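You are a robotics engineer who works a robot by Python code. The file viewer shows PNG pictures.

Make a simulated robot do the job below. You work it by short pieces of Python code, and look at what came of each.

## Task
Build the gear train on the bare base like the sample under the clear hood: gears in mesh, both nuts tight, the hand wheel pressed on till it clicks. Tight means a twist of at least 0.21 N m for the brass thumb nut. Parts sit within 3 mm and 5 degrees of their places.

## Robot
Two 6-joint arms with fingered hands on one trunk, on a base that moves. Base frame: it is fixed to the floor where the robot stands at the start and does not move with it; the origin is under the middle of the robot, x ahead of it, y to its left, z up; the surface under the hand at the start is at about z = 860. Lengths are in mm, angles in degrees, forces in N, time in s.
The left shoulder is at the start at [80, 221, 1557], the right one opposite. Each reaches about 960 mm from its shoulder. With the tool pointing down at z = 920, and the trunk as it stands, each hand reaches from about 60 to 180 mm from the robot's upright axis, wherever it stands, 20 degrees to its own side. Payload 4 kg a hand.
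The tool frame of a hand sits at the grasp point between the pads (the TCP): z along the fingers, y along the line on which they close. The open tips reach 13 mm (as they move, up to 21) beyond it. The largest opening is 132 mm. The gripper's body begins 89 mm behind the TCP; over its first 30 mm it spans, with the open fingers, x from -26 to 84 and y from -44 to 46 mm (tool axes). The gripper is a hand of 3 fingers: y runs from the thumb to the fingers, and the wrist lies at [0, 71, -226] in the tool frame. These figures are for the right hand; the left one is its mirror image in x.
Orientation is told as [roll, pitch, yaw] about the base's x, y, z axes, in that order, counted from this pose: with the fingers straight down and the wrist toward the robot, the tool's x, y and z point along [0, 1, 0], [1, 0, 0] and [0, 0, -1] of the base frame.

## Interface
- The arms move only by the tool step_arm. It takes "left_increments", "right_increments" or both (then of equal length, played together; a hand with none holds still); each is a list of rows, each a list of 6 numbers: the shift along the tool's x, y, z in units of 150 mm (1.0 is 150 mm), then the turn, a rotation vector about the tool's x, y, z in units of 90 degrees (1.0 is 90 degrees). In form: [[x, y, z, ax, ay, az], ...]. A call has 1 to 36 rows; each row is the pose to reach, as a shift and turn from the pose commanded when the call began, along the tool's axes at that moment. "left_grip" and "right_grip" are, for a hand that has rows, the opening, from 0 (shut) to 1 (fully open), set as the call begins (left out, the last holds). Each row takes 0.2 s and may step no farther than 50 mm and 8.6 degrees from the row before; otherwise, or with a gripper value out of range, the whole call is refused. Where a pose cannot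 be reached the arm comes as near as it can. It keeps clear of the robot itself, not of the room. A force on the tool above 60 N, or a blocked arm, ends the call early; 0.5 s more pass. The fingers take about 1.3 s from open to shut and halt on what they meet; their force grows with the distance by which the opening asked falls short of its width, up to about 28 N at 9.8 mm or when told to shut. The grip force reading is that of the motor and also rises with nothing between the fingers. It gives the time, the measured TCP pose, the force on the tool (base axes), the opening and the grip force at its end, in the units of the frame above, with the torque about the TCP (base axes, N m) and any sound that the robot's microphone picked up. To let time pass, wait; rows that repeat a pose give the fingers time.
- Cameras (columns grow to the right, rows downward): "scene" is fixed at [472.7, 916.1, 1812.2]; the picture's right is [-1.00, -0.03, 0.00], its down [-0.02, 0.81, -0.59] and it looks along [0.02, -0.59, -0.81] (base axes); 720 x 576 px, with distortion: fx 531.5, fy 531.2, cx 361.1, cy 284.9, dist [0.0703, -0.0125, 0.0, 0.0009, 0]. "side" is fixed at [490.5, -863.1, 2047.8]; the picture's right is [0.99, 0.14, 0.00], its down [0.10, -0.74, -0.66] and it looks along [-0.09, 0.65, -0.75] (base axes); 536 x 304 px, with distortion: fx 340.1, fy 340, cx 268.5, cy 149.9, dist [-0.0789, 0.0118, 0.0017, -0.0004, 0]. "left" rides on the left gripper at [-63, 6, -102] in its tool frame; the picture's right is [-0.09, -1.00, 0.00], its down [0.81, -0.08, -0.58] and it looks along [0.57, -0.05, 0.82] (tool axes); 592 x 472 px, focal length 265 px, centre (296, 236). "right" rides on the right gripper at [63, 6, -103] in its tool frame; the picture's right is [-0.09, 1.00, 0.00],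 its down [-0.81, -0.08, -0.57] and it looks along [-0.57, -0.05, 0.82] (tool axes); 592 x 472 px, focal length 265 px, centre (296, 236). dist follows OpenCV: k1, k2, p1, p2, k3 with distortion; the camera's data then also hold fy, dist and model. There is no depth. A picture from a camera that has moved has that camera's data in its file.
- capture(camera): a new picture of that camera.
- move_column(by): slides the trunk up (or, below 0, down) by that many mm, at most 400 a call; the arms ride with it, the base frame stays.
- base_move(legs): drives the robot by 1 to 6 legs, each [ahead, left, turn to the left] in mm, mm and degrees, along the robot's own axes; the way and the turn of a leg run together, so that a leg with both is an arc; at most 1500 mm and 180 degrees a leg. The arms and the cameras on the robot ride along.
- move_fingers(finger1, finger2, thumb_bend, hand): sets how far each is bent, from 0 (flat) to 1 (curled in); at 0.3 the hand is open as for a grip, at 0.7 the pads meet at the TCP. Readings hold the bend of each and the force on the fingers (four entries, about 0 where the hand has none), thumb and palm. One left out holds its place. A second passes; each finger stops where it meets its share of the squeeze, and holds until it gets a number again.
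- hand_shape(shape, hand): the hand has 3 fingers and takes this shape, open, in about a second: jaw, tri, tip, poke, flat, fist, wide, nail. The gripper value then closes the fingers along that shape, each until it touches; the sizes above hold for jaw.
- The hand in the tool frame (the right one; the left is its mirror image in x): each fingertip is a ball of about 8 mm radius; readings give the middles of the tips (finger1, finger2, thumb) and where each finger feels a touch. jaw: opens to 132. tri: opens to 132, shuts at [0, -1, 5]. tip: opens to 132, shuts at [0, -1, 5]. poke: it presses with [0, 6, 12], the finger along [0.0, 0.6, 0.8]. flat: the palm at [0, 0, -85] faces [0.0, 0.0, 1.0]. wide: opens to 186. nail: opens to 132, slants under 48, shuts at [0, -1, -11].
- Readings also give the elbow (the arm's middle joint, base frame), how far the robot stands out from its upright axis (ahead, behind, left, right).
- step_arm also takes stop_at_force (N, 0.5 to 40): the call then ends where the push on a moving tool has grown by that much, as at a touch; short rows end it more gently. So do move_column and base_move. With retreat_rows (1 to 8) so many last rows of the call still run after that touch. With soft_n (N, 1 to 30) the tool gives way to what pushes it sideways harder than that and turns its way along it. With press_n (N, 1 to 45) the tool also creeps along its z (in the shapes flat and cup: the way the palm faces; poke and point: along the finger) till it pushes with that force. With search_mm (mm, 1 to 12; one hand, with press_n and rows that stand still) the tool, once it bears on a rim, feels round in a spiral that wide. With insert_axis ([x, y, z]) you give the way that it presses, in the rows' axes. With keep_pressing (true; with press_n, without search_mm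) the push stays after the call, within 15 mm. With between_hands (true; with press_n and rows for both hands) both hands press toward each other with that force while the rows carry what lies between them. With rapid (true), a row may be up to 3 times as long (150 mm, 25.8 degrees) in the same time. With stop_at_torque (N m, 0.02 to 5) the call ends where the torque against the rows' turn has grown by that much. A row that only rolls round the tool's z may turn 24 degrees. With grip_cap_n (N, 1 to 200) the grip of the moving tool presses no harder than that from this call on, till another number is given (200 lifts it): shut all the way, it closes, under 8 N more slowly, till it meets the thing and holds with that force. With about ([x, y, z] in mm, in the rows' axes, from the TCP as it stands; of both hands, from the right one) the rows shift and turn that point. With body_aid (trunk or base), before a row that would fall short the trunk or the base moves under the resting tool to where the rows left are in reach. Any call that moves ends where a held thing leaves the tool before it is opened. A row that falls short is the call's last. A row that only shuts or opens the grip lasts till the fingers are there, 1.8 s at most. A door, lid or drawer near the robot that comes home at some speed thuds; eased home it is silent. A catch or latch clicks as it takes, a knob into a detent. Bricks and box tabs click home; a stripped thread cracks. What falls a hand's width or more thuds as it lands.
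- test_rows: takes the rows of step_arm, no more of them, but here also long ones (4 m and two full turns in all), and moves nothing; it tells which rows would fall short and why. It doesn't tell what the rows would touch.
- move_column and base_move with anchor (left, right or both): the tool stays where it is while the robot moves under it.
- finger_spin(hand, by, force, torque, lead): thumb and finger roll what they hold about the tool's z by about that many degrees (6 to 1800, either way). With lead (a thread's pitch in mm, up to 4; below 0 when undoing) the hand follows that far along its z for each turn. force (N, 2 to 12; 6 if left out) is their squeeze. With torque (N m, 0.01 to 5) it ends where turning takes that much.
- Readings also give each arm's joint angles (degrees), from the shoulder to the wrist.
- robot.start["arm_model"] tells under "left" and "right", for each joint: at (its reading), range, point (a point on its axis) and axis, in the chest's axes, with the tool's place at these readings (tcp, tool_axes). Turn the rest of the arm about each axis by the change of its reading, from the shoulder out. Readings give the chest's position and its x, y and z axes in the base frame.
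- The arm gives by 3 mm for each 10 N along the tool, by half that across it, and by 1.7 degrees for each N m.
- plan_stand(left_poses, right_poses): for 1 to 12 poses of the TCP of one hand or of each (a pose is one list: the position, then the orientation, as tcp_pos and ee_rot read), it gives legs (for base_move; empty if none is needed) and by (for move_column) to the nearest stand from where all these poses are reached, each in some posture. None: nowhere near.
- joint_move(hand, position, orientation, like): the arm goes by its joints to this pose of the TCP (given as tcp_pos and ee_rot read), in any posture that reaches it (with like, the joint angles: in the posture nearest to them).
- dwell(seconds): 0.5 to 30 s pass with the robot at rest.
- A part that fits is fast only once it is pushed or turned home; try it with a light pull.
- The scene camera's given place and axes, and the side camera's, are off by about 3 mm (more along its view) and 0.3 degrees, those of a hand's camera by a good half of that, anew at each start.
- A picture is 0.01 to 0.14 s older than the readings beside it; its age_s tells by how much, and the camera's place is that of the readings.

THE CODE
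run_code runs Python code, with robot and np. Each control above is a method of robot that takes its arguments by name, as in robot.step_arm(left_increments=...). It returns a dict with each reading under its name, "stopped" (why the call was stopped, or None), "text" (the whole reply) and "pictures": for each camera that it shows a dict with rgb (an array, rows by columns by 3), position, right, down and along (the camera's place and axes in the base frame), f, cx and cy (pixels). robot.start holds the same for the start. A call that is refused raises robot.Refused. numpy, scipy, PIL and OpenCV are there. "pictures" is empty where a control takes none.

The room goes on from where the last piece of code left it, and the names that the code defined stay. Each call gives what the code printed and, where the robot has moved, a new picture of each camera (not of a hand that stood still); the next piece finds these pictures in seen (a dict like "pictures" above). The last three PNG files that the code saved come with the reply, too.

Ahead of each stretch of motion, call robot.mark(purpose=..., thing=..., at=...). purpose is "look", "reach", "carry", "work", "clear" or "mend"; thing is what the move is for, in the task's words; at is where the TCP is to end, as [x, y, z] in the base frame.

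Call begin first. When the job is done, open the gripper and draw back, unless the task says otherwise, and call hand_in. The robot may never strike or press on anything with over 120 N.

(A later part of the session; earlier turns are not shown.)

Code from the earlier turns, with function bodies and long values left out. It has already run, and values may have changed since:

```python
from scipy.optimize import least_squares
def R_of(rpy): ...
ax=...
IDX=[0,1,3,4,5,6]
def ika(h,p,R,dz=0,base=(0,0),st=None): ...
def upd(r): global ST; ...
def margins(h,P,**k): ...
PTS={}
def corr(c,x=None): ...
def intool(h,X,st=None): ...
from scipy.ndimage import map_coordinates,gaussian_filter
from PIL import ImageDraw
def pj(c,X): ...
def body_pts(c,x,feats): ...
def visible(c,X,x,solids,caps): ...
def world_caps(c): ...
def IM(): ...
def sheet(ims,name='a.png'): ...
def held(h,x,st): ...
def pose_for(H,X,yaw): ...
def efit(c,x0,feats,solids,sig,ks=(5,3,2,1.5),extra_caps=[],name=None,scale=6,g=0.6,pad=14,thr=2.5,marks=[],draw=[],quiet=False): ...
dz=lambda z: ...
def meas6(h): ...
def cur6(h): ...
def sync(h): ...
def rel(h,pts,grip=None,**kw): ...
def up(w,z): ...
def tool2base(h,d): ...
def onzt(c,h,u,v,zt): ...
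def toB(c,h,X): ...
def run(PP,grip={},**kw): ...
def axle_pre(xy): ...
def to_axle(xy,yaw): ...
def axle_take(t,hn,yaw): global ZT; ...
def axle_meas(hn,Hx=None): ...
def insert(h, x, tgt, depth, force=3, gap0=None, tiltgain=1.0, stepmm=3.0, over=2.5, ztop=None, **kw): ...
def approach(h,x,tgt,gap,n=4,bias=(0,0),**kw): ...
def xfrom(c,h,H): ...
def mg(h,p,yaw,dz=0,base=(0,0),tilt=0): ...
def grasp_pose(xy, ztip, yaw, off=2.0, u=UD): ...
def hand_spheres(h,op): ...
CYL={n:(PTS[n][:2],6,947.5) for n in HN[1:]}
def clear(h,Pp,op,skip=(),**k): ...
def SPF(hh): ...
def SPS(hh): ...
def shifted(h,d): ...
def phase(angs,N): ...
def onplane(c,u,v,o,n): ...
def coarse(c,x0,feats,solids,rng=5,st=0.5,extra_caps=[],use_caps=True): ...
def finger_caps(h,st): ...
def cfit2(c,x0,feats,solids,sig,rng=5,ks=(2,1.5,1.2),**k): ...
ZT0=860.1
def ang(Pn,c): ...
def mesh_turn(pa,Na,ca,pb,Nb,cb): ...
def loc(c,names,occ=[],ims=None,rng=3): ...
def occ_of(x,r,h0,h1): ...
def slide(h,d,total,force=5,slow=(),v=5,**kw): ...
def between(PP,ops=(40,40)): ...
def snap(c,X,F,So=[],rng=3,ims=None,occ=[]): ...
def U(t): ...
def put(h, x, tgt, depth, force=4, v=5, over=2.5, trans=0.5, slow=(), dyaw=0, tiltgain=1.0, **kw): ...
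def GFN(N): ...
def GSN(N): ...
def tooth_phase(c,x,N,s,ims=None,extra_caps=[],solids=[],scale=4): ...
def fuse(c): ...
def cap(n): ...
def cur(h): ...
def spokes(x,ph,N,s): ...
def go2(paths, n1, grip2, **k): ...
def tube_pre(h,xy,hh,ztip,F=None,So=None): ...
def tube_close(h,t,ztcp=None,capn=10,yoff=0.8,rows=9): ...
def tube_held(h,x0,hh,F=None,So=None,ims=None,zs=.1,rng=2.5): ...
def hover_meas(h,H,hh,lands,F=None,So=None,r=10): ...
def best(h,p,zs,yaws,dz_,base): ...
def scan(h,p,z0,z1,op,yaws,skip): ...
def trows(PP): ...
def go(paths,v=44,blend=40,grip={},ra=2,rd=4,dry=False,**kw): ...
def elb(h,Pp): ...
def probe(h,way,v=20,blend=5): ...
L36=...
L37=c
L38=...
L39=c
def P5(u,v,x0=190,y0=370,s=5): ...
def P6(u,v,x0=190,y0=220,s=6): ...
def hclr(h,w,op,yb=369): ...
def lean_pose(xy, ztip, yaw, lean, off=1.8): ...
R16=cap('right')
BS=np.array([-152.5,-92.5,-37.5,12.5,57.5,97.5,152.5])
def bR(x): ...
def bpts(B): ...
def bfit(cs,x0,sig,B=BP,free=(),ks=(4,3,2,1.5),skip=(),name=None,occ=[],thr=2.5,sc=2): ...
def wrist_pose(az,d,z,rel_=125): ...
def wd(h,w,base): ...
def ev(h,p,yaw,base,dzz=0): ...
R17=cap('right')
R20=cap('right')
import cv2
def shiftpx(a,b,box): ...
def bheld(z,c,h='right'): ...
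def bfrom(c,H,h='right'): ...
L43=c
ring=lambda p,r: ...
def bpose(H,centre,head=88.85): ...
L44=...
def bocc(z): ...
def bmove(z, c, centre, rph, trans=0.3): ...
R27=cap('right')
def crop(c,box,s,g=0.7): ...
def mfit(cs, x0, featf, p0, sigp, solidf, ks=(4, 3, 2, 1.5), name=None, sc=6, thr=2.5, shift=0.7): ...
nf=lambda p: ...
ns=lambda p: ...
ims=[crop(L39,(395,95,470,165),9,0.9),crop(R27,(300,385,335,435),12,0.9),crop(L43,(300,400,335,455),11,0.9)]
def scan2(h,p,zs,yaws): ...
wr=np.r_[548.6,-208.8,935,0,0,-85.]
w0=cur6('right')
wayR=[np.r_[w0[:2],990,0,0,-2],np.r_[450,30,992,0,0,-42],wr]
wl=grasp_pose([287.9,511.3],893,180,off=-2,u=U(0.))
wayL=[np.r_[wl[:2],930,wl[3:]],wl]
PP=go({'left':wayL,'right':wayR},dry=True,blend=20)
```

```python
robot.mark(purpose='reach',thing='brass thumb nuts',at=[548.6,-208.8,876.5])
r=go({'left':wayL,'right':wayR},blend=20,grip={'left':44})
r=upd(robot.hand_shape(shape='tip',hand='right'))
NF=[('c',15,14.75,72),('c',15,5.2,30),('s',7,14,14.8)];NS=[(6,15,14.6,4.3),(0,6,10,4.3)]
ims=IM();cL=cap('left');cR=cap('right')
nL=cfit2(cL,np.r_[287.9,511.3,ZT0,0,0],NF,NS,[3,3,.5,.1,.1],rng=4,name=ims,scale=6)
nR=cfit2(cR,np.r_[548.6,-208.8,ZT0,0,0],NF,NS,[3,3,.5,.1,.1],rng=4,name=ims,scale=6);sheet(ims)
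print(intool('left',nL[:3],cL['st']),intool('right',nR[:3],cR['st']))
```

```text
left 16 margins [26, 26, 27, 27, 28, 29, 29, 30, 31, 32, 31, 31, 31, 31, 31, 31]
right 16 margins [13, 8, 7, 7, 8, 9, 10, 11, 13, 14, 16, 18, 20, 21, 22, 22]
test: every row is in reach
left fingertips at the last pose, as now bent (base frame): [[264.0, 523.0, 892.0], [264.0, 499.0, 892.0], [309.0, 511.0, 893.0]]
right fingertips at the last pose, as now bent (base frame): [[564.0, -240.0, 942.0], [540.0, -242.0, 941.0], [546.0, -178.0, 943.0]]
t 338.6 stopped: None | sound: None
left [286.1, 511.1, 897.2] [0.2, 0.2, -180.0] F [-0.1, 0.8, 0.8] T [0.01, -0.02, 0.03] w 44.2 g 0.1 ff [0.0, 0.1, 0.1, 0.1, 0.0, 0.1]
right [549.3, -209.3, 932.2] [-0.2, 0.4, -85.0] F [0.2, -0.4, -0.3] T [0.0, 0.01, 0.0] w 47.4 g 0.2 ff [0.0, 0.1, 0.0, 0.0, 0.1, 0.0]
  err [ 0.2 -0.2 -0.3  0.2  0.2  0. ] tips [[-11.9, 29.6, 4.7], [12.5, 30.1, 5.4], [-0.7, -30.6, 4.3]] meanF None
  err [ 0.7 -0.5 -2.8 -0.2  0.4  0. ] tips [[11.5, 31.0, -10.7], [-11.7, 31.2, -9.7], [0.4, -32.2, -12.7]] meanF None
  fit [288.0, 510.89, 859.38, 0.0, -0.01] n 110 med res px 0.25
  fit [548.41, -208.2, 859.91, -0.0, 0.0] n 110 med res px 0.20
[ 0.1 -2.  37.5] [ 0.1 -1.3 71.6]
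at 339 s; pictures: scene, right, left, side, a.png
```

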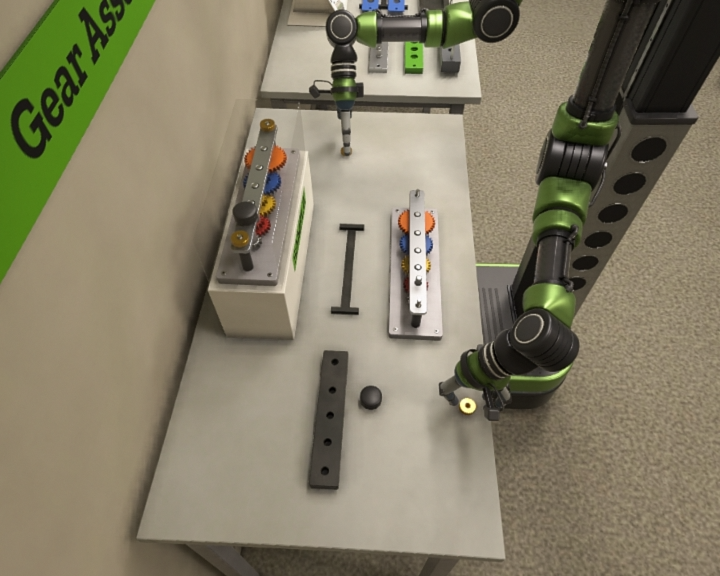

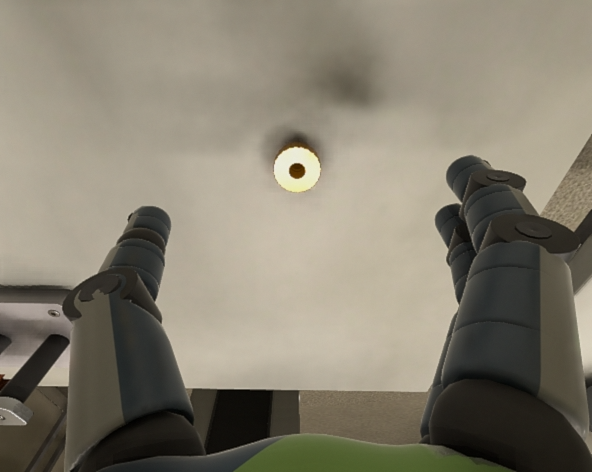

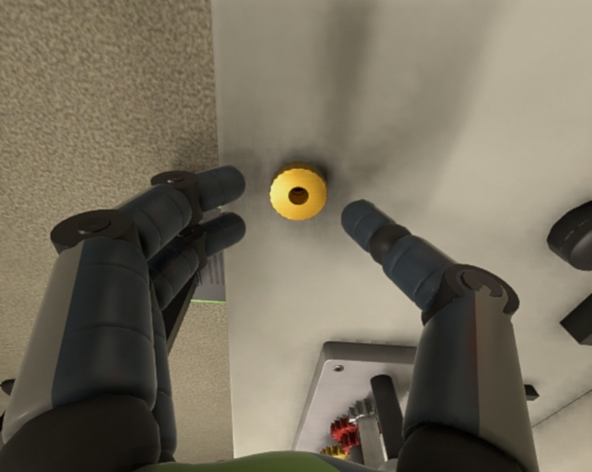

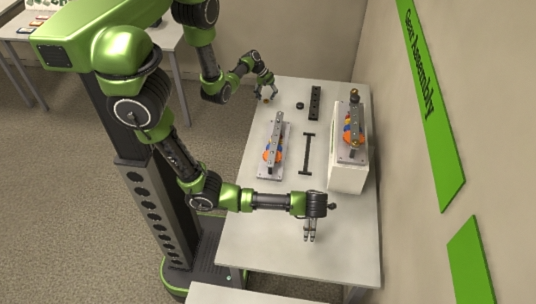

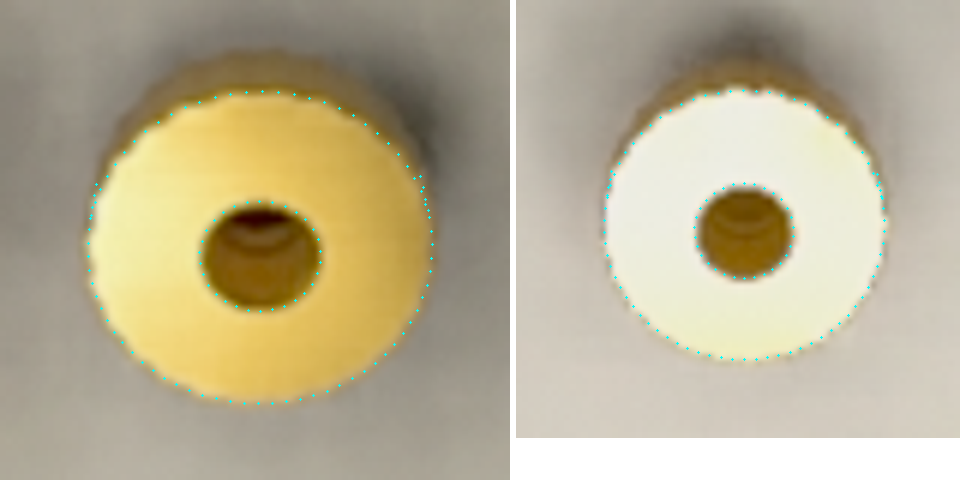

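```python
wl=grasp_pose(nL[:2],871.4,180,off=-0.5,u=U(0.));wr=grasp_pose(nR[:2],871.4,-85,off=-0.5,u=U(0.))
a0,b0=cur6('left'),cur6('right');ks=(0.2,0.45,0.68,0.85,0.95,1,1)
r=run({'left':[a0+(wl-a0)*k for k in ks],'right':[b0+(wr-b0)*k for k in ks]},{'right':44})
cL=cap('left');cR=cap('right')
nL=cfit2(cL,nL,NF,NS,[3,3,.7,.1,.1],rng=3);nR=cfit2(cR,nR,NF,NS,[3,3,.7,.1,.1],rng=3)
tL=intool('left',nL[:3],cL['st']);tR=intool('right',nR[:3],cR['st']);print(tL,tR)
wl=shifted('left',[tL[0],tL[1]+0.5,np.clip(tL[2]-16,-1,1)]);wr=shifted('right',[tR[0],tR[1]+0.5,np.clip(tR[2]-16,-1,1)])
r=run({'left':[wl]*9,'right':[wr]*9},{'left':0,'right':0},grip_cap_n=12);print(r.get('left_touch'),r.get('right_touch'))
ims=IM();cL,nL,HL=tube_held('left',nL,15,NF,NS,ims=ims,zs=1);cR,nR,HR=tube_held('right',nR,15,NF,NS,ims=ims,zs=1);sheet(ims)
```

```text
t 341.4 stopped: None | sound: None
left [287.4, 510.9, 876.1] [0.2, 0.2, -180.0] F [-0.2, 0.3, 0.2] T [-0.03, -0.03, 0.0] w 44.2 g 0.1 ff [0.0, 0.0, 0.1, 0.1, 0.0, 0.0]
right [549.6, -209.9, 874.2] [-0.3, 0.3, -84.8] F [-0.2, -0.1, 0.0] T [0.0, -0.04, -0.02] w 38.3 g 0.0 ff [0.0, 0.0, 0.0, 0.0, 0.0, 0.1]
  err [-0.1  0.   0.2  0.2  0.2  0. ] tips [[-11.9, 29.6, 4.7], [12.5, 30.1, 5.4], [-0.7, -30.6, 4.3]] meanF None
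  err [ 1.2 -1.2 -1.7 -0.3  0.3  0.2] tips [[12.3, 24.6, 4.4], [-12.8, 24.1, 4.0], [-0.2, -23.7, 1.4]] meanF None
  fit [287.47, 510.47, 859.63, 0.01, -0.01] n 109 med res px 0.18
  fit [549.63, -210.04, 860.63, 0.01, 0.0] n 105 med res px 0.23
[ 0.5 -0.4 16.7] [ 0.1 -0.4 13.6]
t 343.4 stopped: None | sound: None
left [287.6, 508.6, 876.3] [0.2, 0.2, -180.0] F [0.6, 0.2, 0.0] T [0.02, -0.03, -0.05] w 23.2 g 8.1 ff [4.4, 3.3, 0.0, 0.0, 7.4, 0.0]
right [548.0, -209.8, 874.3] [-0.3, 0.1, -84.8] F [0.2, -0.6, -0.2] T [-0.01, 0.0, -0.03] w 22.5 g 11.4 ff [6.5, 5.7, 0.0, 0.0, 10.8, 0.1]
  err [ 0.2 -1.8  1.   0.1  0.1  0. ] tips [[-11.9, 21.3, 5.2], [11.8, 20.6, 5.0], [-0.1, -19.2, 4.4]] meanF [0.01, -0.04, -0.03]
  err [-1.  -0.5 -1.9 -0.2 -0.   0.1] tips [[11.9, 18.0, 5.7], [-11.7, 18.4, 4.3], [0.6, -19.1, 3.3]] meanF [-0.1, -0.19, 0.94]
[[-10.4, 15.8, 5.1], [8.2, 14.7, 5.1], [-0.6, -12.2, 3.8]] [[8.2, 14.7, 6.1], [-7.1, 14.0, 5.2], [-1.1, -12.3, 3.5]]
  fit [284.5, 510.81, 860.22, -0.62, 0.77] n 109 med res px 0.19
held [-0.2  2.9 15.4] [-0.01, 0.008, -1.0]
  fit [548.34, -210.52, 860.96, 1.0, -1.48] n 102 med res px 0.22
held [ 0.2  1.4 13.5] [0.011, 0.026, -1.0]
at 343 s; pictures: scene, right, left, side, a.png
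```

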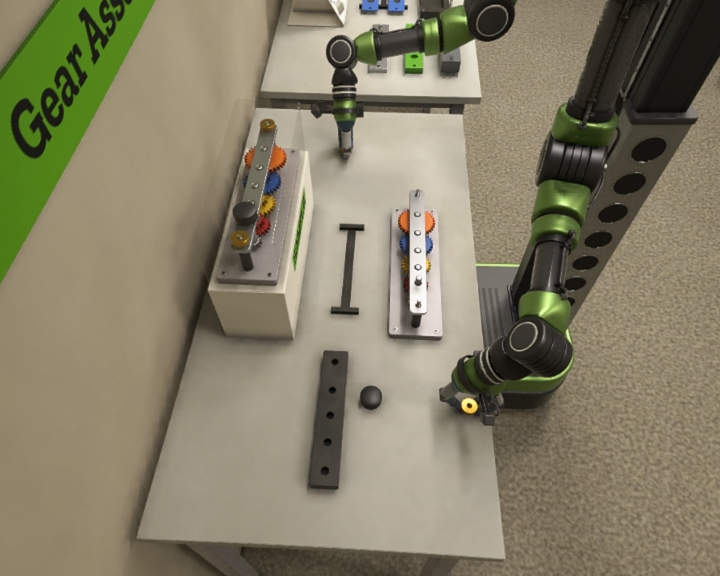

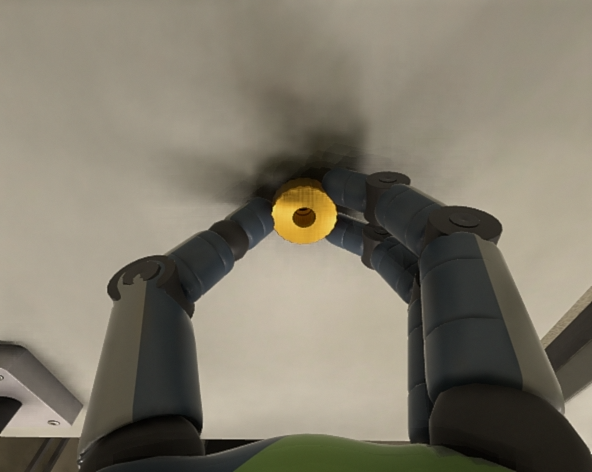

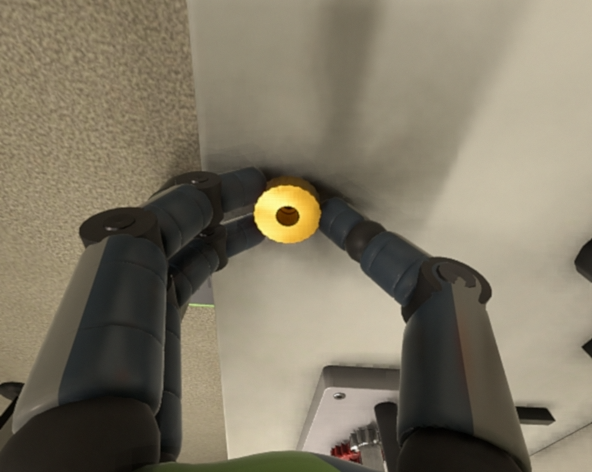

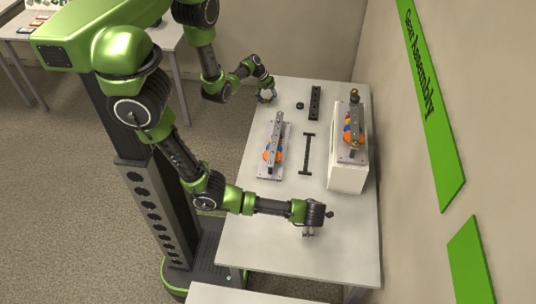

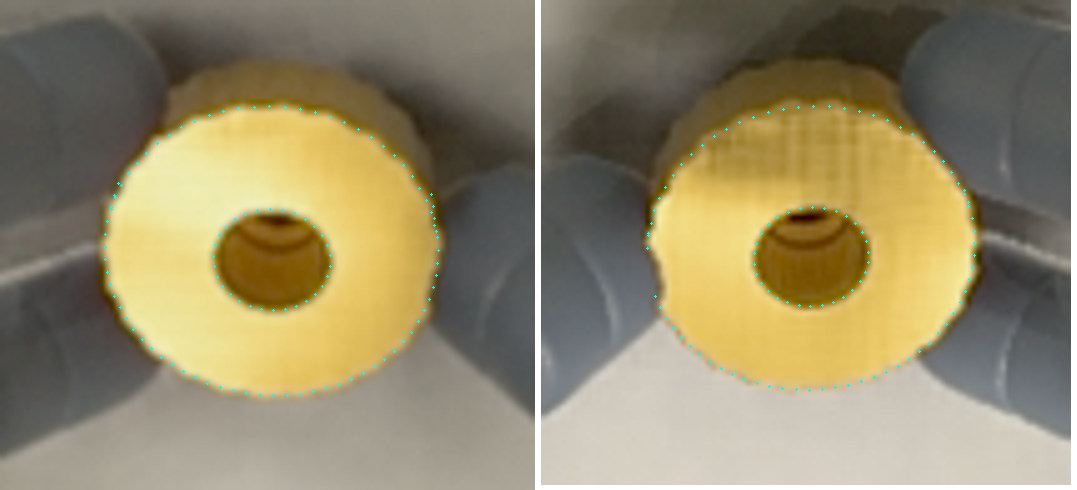

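```python
sL=PTS['studL top'];sR=PTS['studR top']
wl=pose_for(HL,sL+[0.5,0,8],172);wr=pose_for(HR,sR+[0.3,0,8],-62);print(wl,wr)
wayL=[cur6('left')+dz(45),np.r_[wl[:2]+[-15,30],998,wl[3:]],np.r_[wl[:2],997,wl[3:]],wl]
wayR=[cur6('right')+dz(45),np.r_[wr[:2]+[25,-35],996,wr[3:]],np.r_[wr[:2],995,wr[3:]],wr]
robot.mark(purpose='carry',thing='brass thumb nuts',at=[wl[0],wl[1],978])
r=go({'left':wayL,'right':wayR},blend=25,ra=3,rd=5,v=38)
ims=IM()
cL=cap('left');nL=efit(cL,xfrom(cL,'left',HL),NF,NS,[2,2,1,3,3],ks=(3,2,1.5),name=ims,scale=5,pad=25);HL=held('left',nL,cL['st']);print(HL[0],np.round(HL[1],3).tolist())
cR=cap('right');nR=efit(cR,xfrom(cR,'right',HR),NF,NS,[2,2,1,3,3],ks=(3,2,1.5),name=ims,scale=5,pad=25);HR=held('right',nR,cR['st']);print(HR[0],np.round(HR[1],3).tolist())
sheet(ims);L48,R28=cL,cR
```

```text
[382.3 335.6 987.6  -0.6  -0.5 172. ] [371.1  32.9 985.7   0.6  -1.5 -62. ]
left 14 margins [31, 31, 31, 33, 32, 32, 31, 31, 31, 31, 30, 30, 30, 31]
right 14 margins [29, 27, 24, 23, 22, 22, 21, 21, 21, 21, 22, 24, 25, 26]
test: every row is in reach
left fingertips at the last pose, as now bent (base frame): [[364.0, 351.0, 982.0], [361.0, 327.0, 981.0], [402.0, 333.0, 982.0]]
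right fingertips at the last pose, as now bent (base frame): [[390.0, 23.0, 980.0], [369.0, 12.0, 979.0], [362.0, 50.0, 980.0]]
t 346.7 stopped: None | sound: None
left [382.4, 336.2, 987.5] [-0.8, -0.4, 172.0] F [-0.1, -0.5, -0.2] T [-0.01, -0.02, 0.01] w 22.7 g 8.3 ff [4.8, 2.8, 0.0, 0.0, 7.4, 0.1]
right [371.9, 31.8, 983.4] [0.6, -1.7, -62.4] F [0.4, 0.4, -0.7] T [0.01, 0.0, -0.04] w 22.5 g 12.0 ff [6.6, 5.4, 0.1, 0.0, 10.9, 0.1]
  err [ 0.1  0.6 -0.1 -0.2  0.1 -0. ] tips [[-11.7, 19.7, 6.2], [11.8, 20.6, 5.0], [-0.1, -19.2, 4.4]] meanF None
  err [ 0.8 -1.1 -2.3 -0.  -0.2 -0.4] tips [[11.9, 18.0, 5.7], [-11.7, 18.4, 4.3], [0.6, -19.1, 3.3]] meanF None
  fit [379.85, 337.62, 971.05, 0.88, -0.4] n 108 med res px 0.27
[-0.4  2.7 15.5] [-0.009, -0.01, -1.0]
  fit [372.35, 31.5, 970.12, -1.31, -0.64] n 100 med res px 0.26
[ 0.2  1.3 13.7] [-0.015, 0.029, -0.999]
at 347 s; pictures: scene, right, left, side, a.png
```

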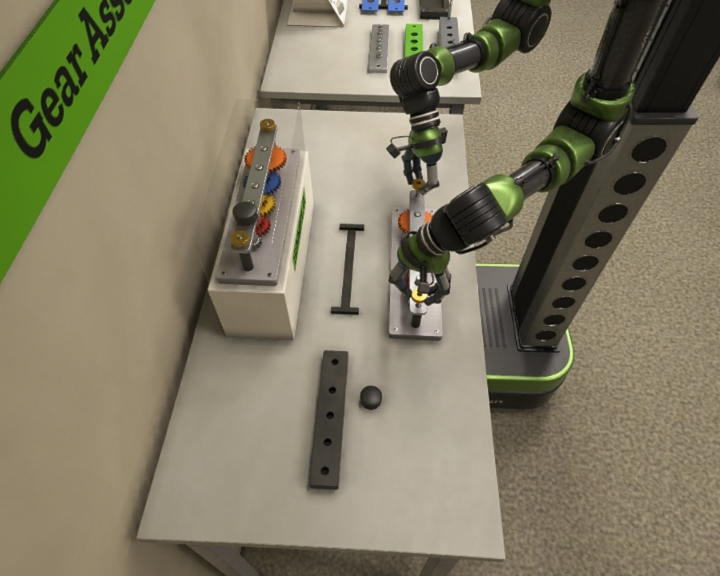

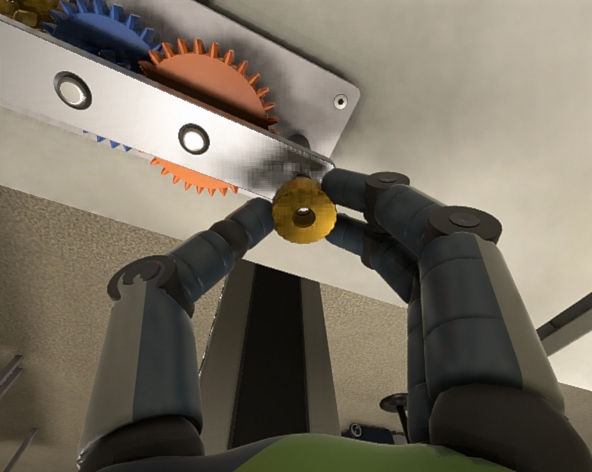

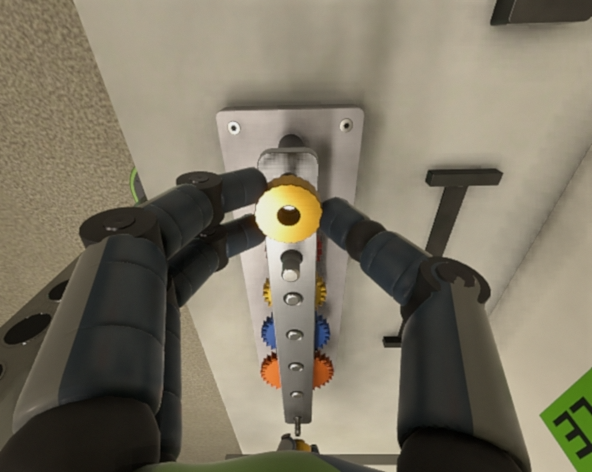

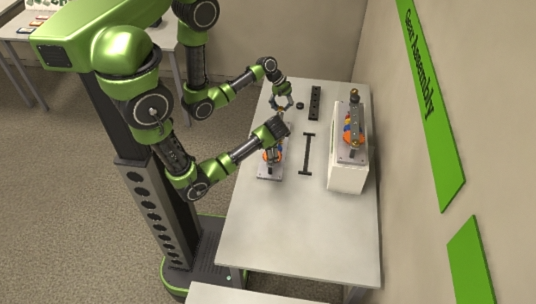

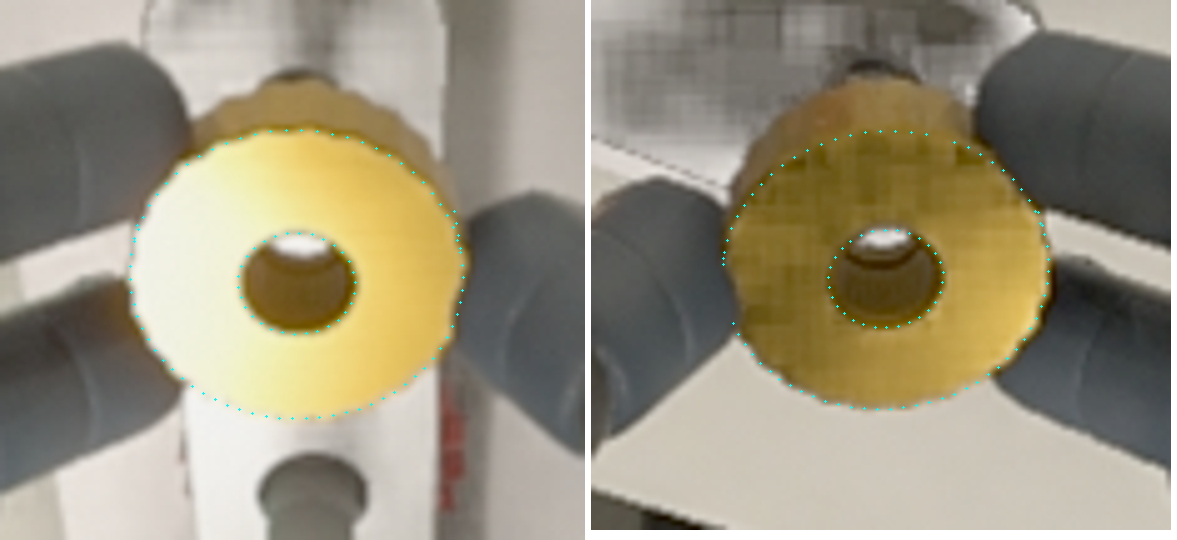

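```python
zB=np.r_[375.4,183.9,938.5,0,0,88.7]
def stud_from(c,n,i,name):
    z=bfit([c],zB,[3,3,.7,.05,.05,.4],ks=(3,2,1.5),occ=occ_of(n,15,4,15),skip=(0,5,6),name=name,sc=3);return z[:3]+bR(z)@[BS[i],0,0]
pL=stud_from(L48,nL,6,'bl.png');pR=stud_from(R28,nR,0,'br.png');print(pL,nL,pR,nR)
print(loc(L48,['h1','h2','h0'],occ_of(nL,15,4,15)),loc(R28,['h3','h4'],occ_of(nR,15,4,15)))
```

```text
bridge [375.56, 184.42, 938.65, -0.0, -0.01, 88.78] n 332 med res 0.30
  bridge [376.25, 184.56, 937.96, -0.01, -0.01, 88.69] n 162 med res 0.33
[378.8 336.9 938.7] [379.9 337.6 971.1   0.9  -0.4] [372.8  32.1 937.9] [372.4  31.5 970.1  -1.3  -0.6]
   h1 [-0.44, -1.84]
   h2 [1.19, 0.84]
   h0 [-0.41, 1.77]
   h3 [0.82, -0.28]
   h4 [-0.38, -0.65]
[-0.4  0.8] [ 0.2 -0.5]
at 347 s; pictures: bl.png, br.png
```

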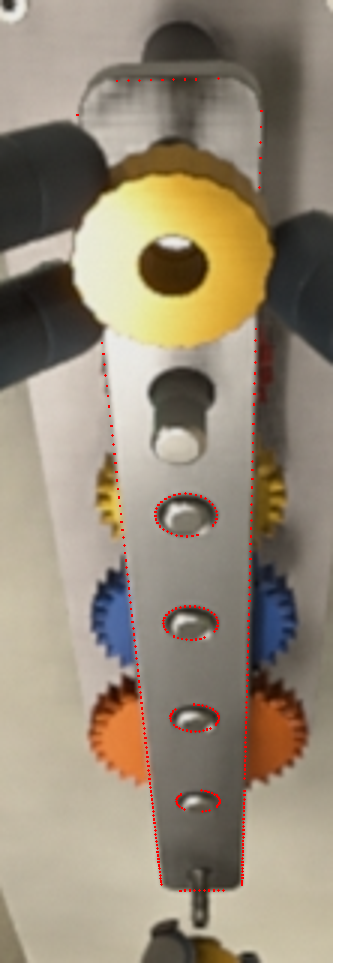

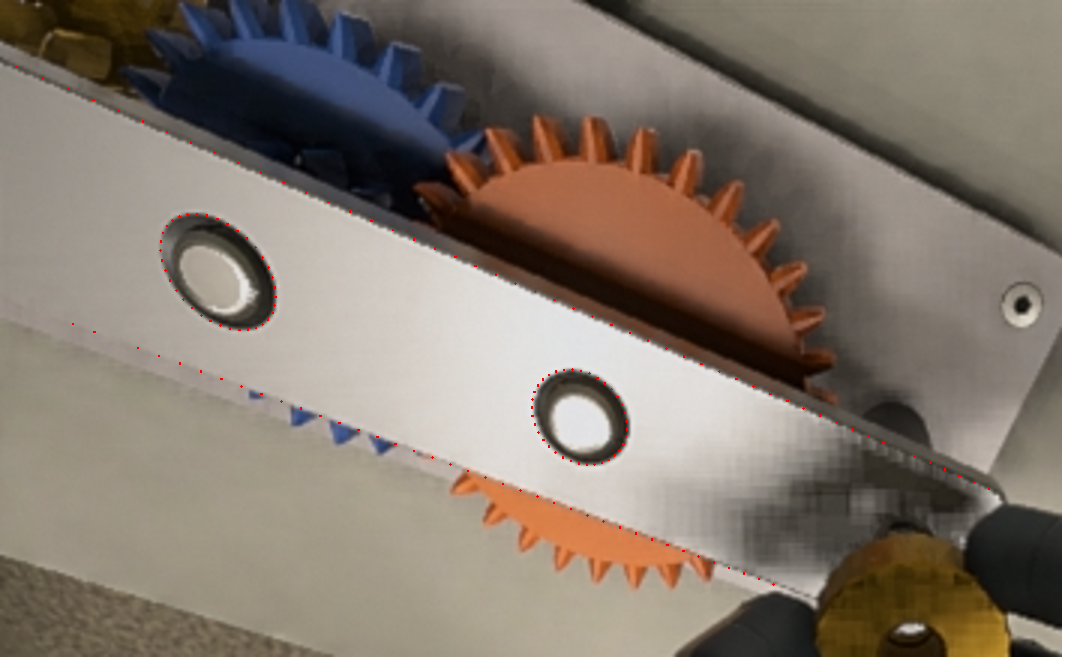

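```python
r=put('left',nL,np.array([379.2,337.0,964.3]),10,force=3,trans=0.3,tiltgain=0.7,over=0,v=2)
cL=cap('left');ims=IM();nL=efit(cL,xfrom(cL,'left',HL),NF,NS,[2,2,1,3,3],ks=(3,2,1.5),name=ims,scale=5,pad=25);H_=held('left',nL,cL['st']);print(H_[0],np.round(H_[1],3).tolist());sheet(ims)
```

```text
shift [-0.8 -0.3 -0.3  0.2  0.6 -0. ] gap 6.8 expect z 970.5 9
t 348.9 stopped: None | sound: None
left [381.8, 335.2, 970.0] [-0.4, 0.2, 171.9] F [0.3, -0.1, -0.9] T [-0.04, 0.01, 0.01] w 22.7 g 8.4 ff [4.7, 3.1, 0.0, 0.1, 7.6, 0.1]
  err [ 0.2 -0.3 -0.5  0.1 -0.  -0.1] tips [[-11.7, 19.7, 6.2], [11.8, 20.6, 5.0], [-0.1, -19.2, 4.4]] meanF None
  fit [379.23, 336.95, 954.43, 0.17, 0.63] n 107 med res px 0.28
[-0.2  2.6 15.4] [-0.017, -0.004, -1.0]
at 349 s; pictures: scene, left, side, a.png
```

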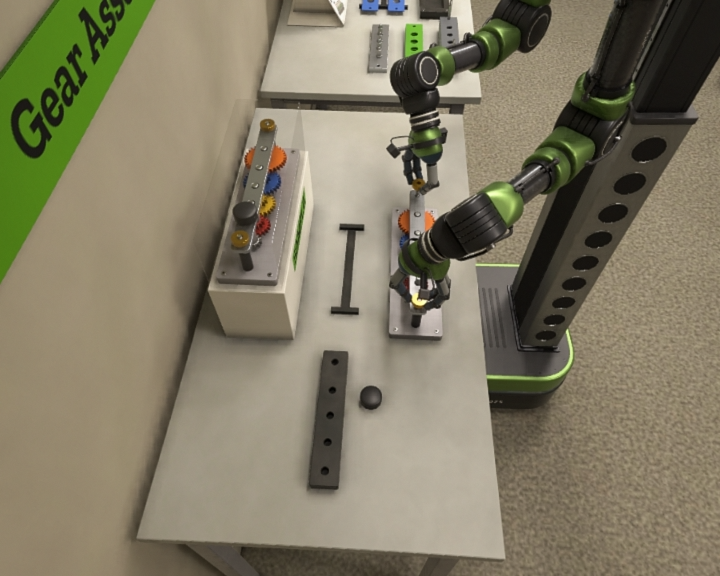

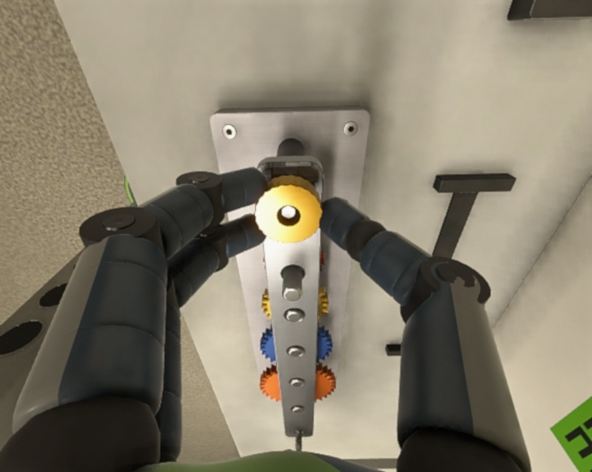

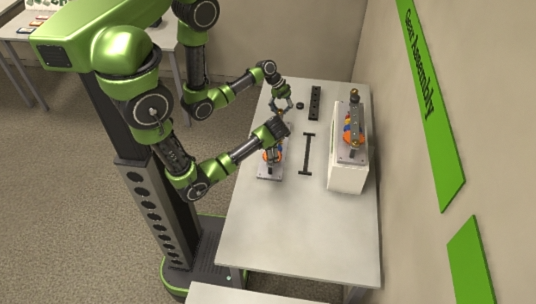

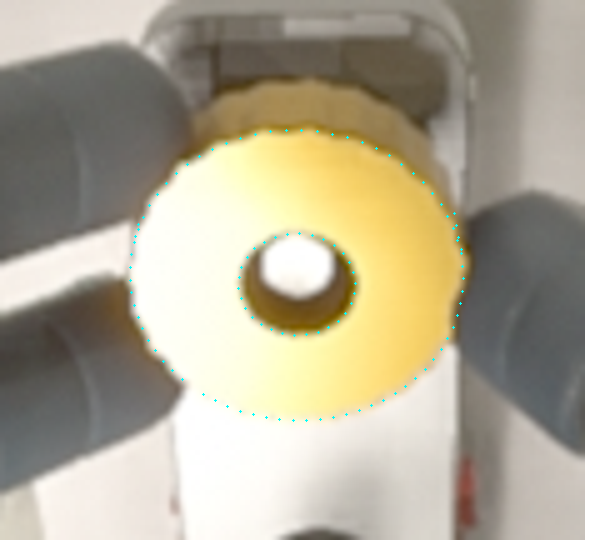

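```python
r=rel('left',[[0,0,-k] for k in (1,2,3,4,5,6,7,8)],stop_at_force=3)
cL=cap('left');ims=IM();nL=efit(cL,xfrom(cL,'left',HL),NF,NS,[2,2,1,3,3],ks=(3,2,1.5),name=ims,scale=5,pad=25);H_=held('left',nL,cL['st']);print(H_[0],np.round(H_[1],3).tolist());sheet(ims);L49=cL
```

```text
t 350.7 stopped: stopped in row 6 (left hand): the force on the tool changed by as much as was asked; the commanded pose now lies on the row's line, as far along as the tool got | sound: None
left [382.1, 334.9, 966.8] [-0.4, 0.1, 171.9] F [-1.2, -3.1, 0.4] T [0.0, 0.04, 0.0] w 22.7 g 10.4 ff [5.5, 4.2, 0.0, 0.0, 9.1, 0.0]
  err [ 0.4 -0.5  4.5  0.  -0.1 -0.1] tips [[-11.7, 19.7, 6.2], [12.1, 19.1, 4.6], [-0.1, -19.2, 4.4]] meanF None
  fit [379.23, 335.49, 951.84, 0.59, 0.66] n 109 med res px 0.26
[ 0.1  2.7 15.3] [-0.018, -0.011, -1.0]
at 351 s; pictures: scene, left, side, a.png
```

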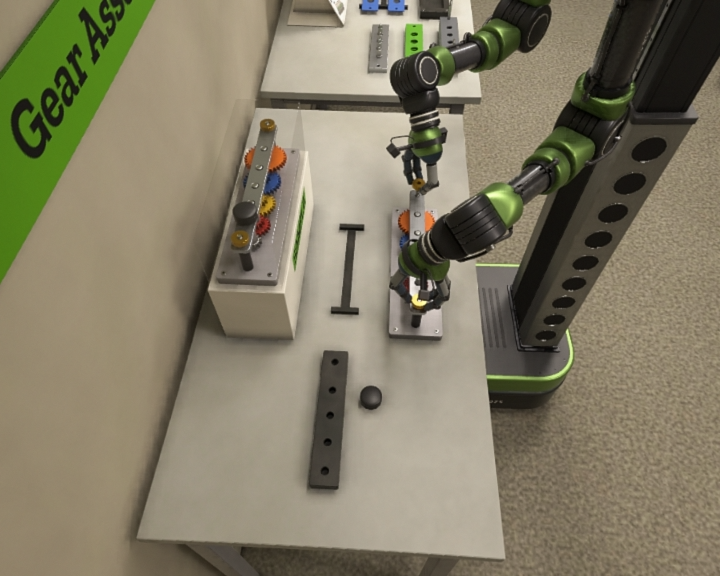

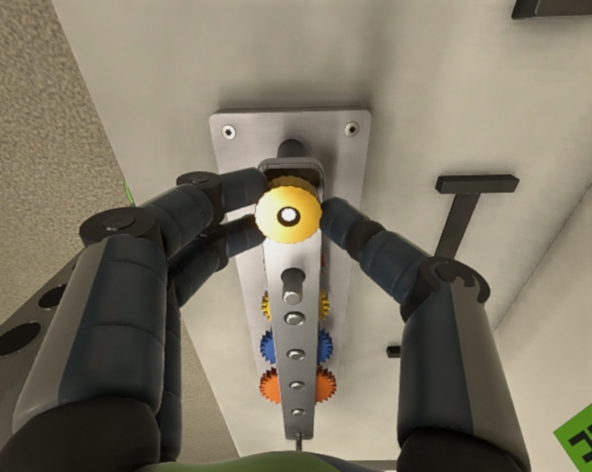

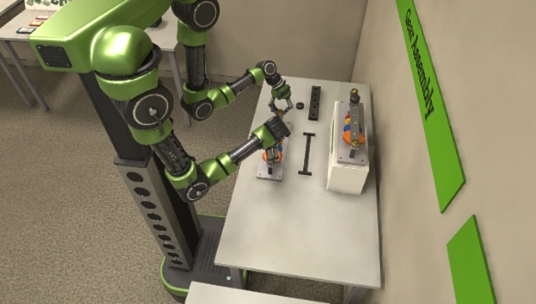

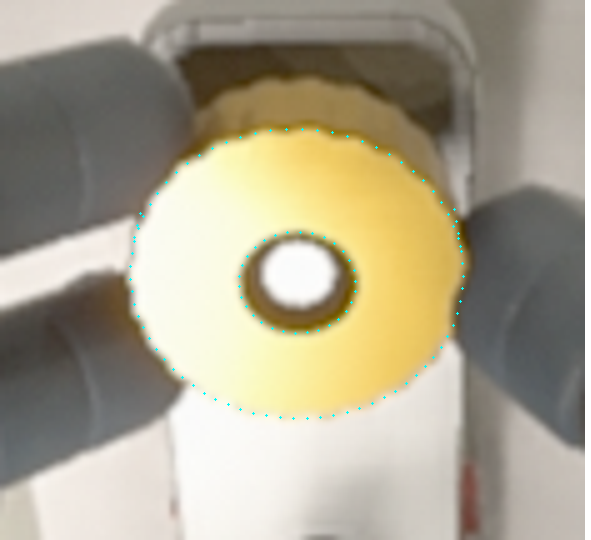

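```python
robot.mark(purpose='work',thing='brass thumb nut',at=[382,335,962.5])
r=upd(robot.finger_spin(hand='left',by=1800,force=10,torque=0.3,lead=1.25));print(r['text'])
sync('left');cL=cap('left');ims=IM();nL=efit(cL,np.r_[379.2,336,948,0,0],NF,NS,[2,2,3,1,1],ks=(5,3,2,1.5),name=ims,scale=5,pad=25);print(intool('left',nL[:3],cL['st']));sheet(ims);L50=cL
```

```text
time_s: 417.3
left_tcp_pos: [379.7, 336.3, 961.8]
left_ee_rot: [-2.0, 0.5, 132.2]
left_contact_force: [-1.3, 0.0, -0.6]
left_mean force: [-0.23, 0.17, -0.14]
left_ft_torque: [-0.03, 0.02, -0.01]
left_grip_width: 34.2
left_grasp_force: 0.0
left_shape: tip
left_bend: [0.6, 0.6, 0.6]
left_finger forces: [0.1, 0.0, 0.0, 0.0, 0.0, 0.1]
left_fingertips: [[-12.1, 24.0, 5.7], [12.0, 24.6, 4.9], [-0.2, -25.2, 4.0]]
left_joint angles: [50.5, -8.5, 0.0, 106.1, 40.9, -99.7, 87.3]
left_elbow: [104.9, 115.9, 1179.2]
right_tcp_pos: [371.0, 34.3, 984.2]
right_ee_rot: [0.6, -1.6, -62.4]
right_contact_force: [-0.4, 0.4, -1.1]
right_mean force: [0.2, -0.07, -0.64]
right_ft_torque: [0.0, -0.03, 0.0]
right_grip_width: 21.0
right_grasp_force: 12.2
right_shape: tip
right_bend: [0.64, 0.64, 0.63]
right_finger forces: [6.0, 5.7, 0.0, 0.1, 10.4, 0.0]
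right_fingertips: [[11.9, 18.0, 5.7], [-11.7, 18.4, 4.3], [-0.2, -20.1, 4.1]]
right_touch: [[8.5, 13.2, 5.5], [-8.2, 13.7, 5.0], [-1.1, -13.5, 3.7]]
right_joint angles: [-45.3, 2.7, 0.0, 98.4, 36.1, -87.5, 110.2]
right_elbow: [155.6, -269.4, 1180.9]
trunk travel left (down, up): [-809.0, 31.0]
robot x, y, heading: [34.7, -92.6, -0.1]
stands out: [425.0, 290.0, 540.0, 321.0]
chest position: [38.6, -86.2, 1557.4]
chest axes: [[1.0, -0.0001, -0.0013], [0.0001, 1.0, -0.001], [0.0013, 0.001, 1.0]]
fingers rolled: 520.0
strokes: 9
  fit [379.1, 336.77, 949.29, 0.15, -0.21] n 104 med res px 0.26
[ 0.8  0.7 12.5]
at 417 s; pictures: scene, left, side, a.png
```

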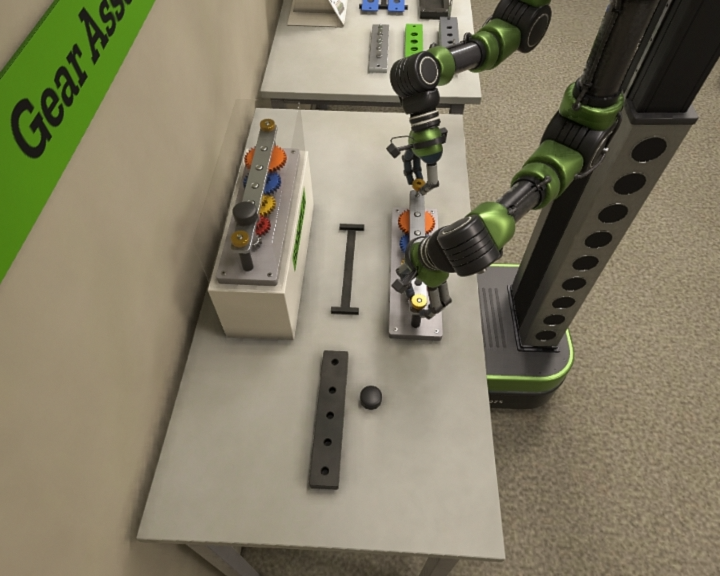

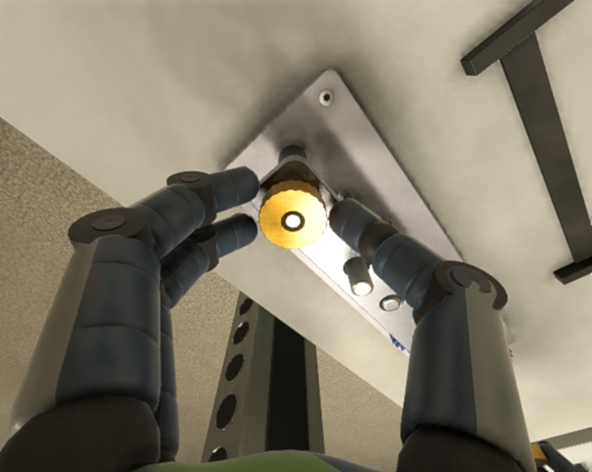

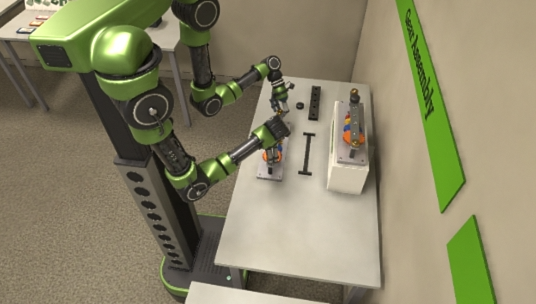

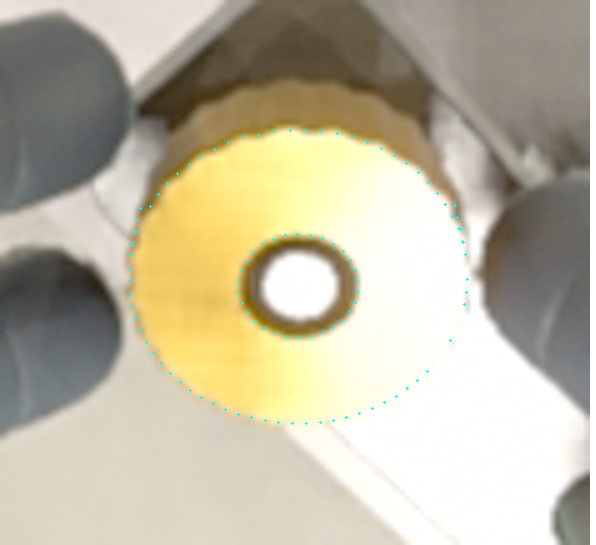

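```python
print({k:v for k,v in r.items() if k not in('pictures','text') and not k.startswith('right')})
zl=bfit([L50],zB,[3,3,1.5,.05,.05,.4],ks=(3,2,1.5),occ=occ_of(nL,15,4,15),skip=(0,5,6),name='bl.png',sc=3)
# the sample's nut and stud, for comparison
S=cap('scene');sheet([crop(S,(222,222,262,258),14,1),crop(S,(400,282,440,318),14,1),crop(S,(248,108,288,144),14,1)],'s.png')
```

```text
{'stopped': None, 'time_s': 417.3, 'left_tcp_pos': array([379.8, 336.5, 961.8]), 'left_ee_rot': array([ -2. ,   0.5, 132.2]), 'left_contact_force': [-1.3, 0.0, -0.6], 'left_mean force': [-0.23, 0.17, -0.14], 'left_ft_torque': [-0.03, 0.02, -0.01], 'left_grip_width': 34.2, 'left_grasp_force': 0.0, 'left_shape': 'tip', 'left_bend': [0.6, 0.6, 0.6], 'left_finger forces': [0.1, 0.0, 0.0, 0.0, 0.0, 0.1], 'left_fingertips': [[-12.1, 24.0, 5.7], [12.0, 24.6, 4.9], [-0.2, -25.2, 4.0]], 'left_joint angles': [50.5, -8.5, 0.0, 106.1, 40.9, -99.7, 87.3], 'left_elbow': [104.9, 115.9, 1179.2], 'trunk travel left (down, up)': [-809.0, 31.0], 'robot x, y, heading': [34.7, -92.6, -0.1], 'stands out': [425.0, 290.0, 540.0, 321.0], 'chest position': [38.6, -86.2, 1557.4], 'chest axes': [[1.0, -0.0001, -0.0013], [0.0001, 1.0, -0.001], [0.0013, 0.001, 1.0]], 'fingers rolled': 520.0, 'strokes': 9}
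  bridge [376.83, 185.28, 938.94, 0.0, 0.0, 88.78] n 105 med res 0.31
at 417 s; pictures: bl.png, s.png
```

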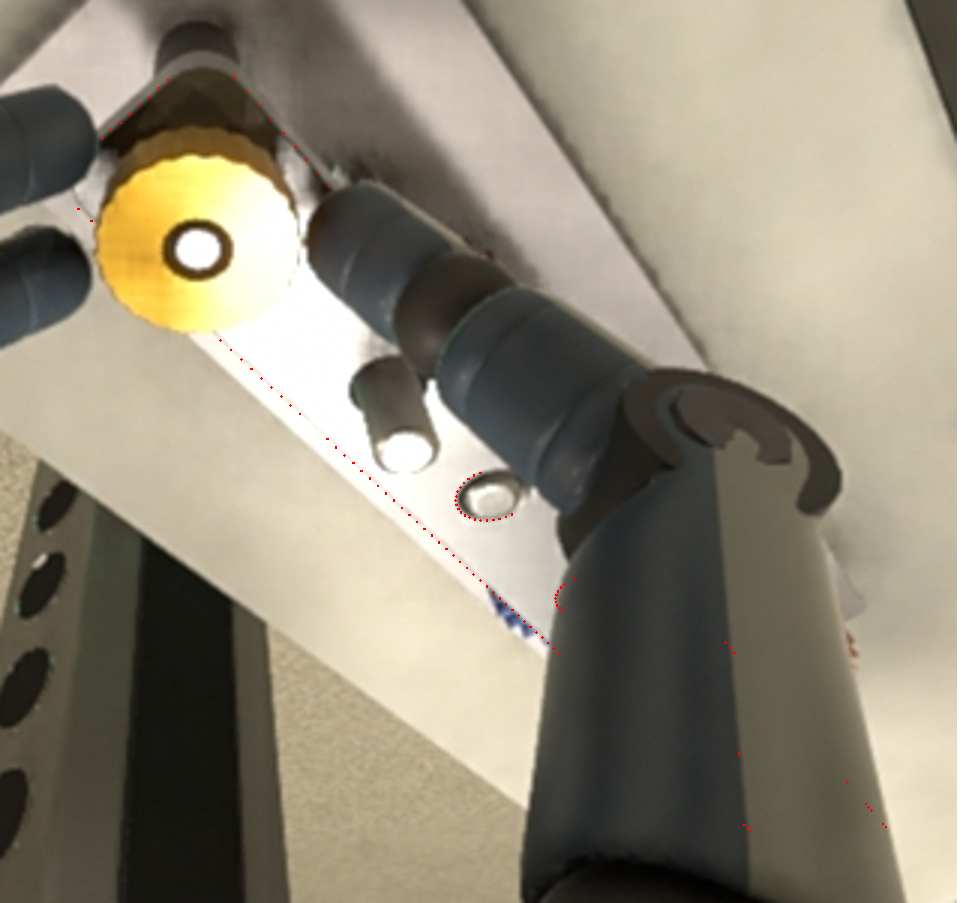

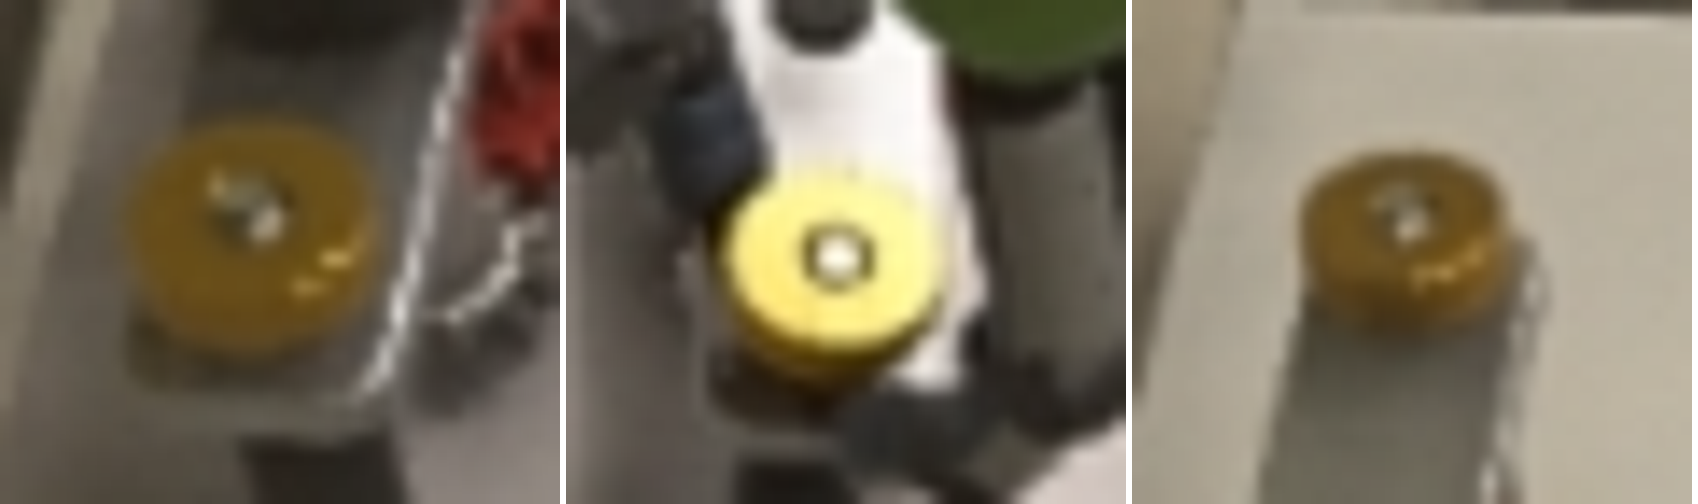

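```python
sync('right');ims=IM()
cR=cap('right');nR=efit(cR,xfrom(cR,'right',HR),NF,NS,[2,2,1,3,3],ks=(3,2,1.5),name=ims,scale=5,pad=25);HR=held('right',nR,cR['st']);print(HR[0],np.round(HR[1],3).tolist());sheet(ims)
pR=stud_from(cR,nR,0,None);print(pR,nR,loc(cR,['h3','h4'],occ_of(nR,15,4,15)));sync('right');print(cur6('right'),cur6('left'))
AL=np.array([379.1,336.7])
for h,A,ys in(('left',AL,(133,140,200,205,210,215)),('right',np.array([372.4,31.7]),(-30,-35,-110,-115,-120))):
    for y in ys:
        w=np.r_[A,964,0,0,y];s=ika(h,w[:3],R_of(w[3:]));print(h,y,int(s[0][1]),np.round(s[0][0][IDX]),wd(h,w,(39,-87)))
```

```text
fit [372.03, 32.55, 970.49, -2.91, -0.36] n 102 med res px 0.29
[ 0.5  1.1 14. ] [-0.037, 0.01, -0.999]
  bridge [375.71, 185.68, 938.35, -0.01, -0.01, 88.67] n 160 med res 0.31
   h3 [0.13, 1.15]
   h4 [-0.93, 0.41]
[372.2  33.2 938.3] [372.   32.6 970.5  -2.9  -0.4] [-0.4  0.8]
[370.7  33.6 984.4   0.6  -1.6 -62.4] [379.7 336.3 961.8  -2.    0.5 132.2]
left 133 14 [  50.   -8.  106.   40. -101.   90.] (331, 50)
left 140 18 [ 50.  -9. 107.  40. -96.  95.] (322, 50)
left 200 17 [ 42. -18. 115.  16. -60. 154.] (263, 42)
left 205 10 [ 41. -18. 115.  12. -58. 161.] (261, 41)
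left 210 3 [ 40. -19. 115.   7. -57. 168.] (259, 40)
left 215 -3 [ 38. -19. 115.   3. -57. 176.] (258, 38)
right -30 9 [ -44.    9.   88.   40. -105.   82.] (437, 44)
right -35 12 [ -44.    8.   89.   40. -102.   85.] (431, 43)
right -110 15 [-50.  -4. 102.  15. -61. 157.] (356, 49)
right -115 8 [-51.  -4. 102.  11. -60. 163.] (354, 50)
right -120 1 [-52.  -4. 103.   6. -59. 170.] (353, 51)
at 417 s; pictures: a.png
```

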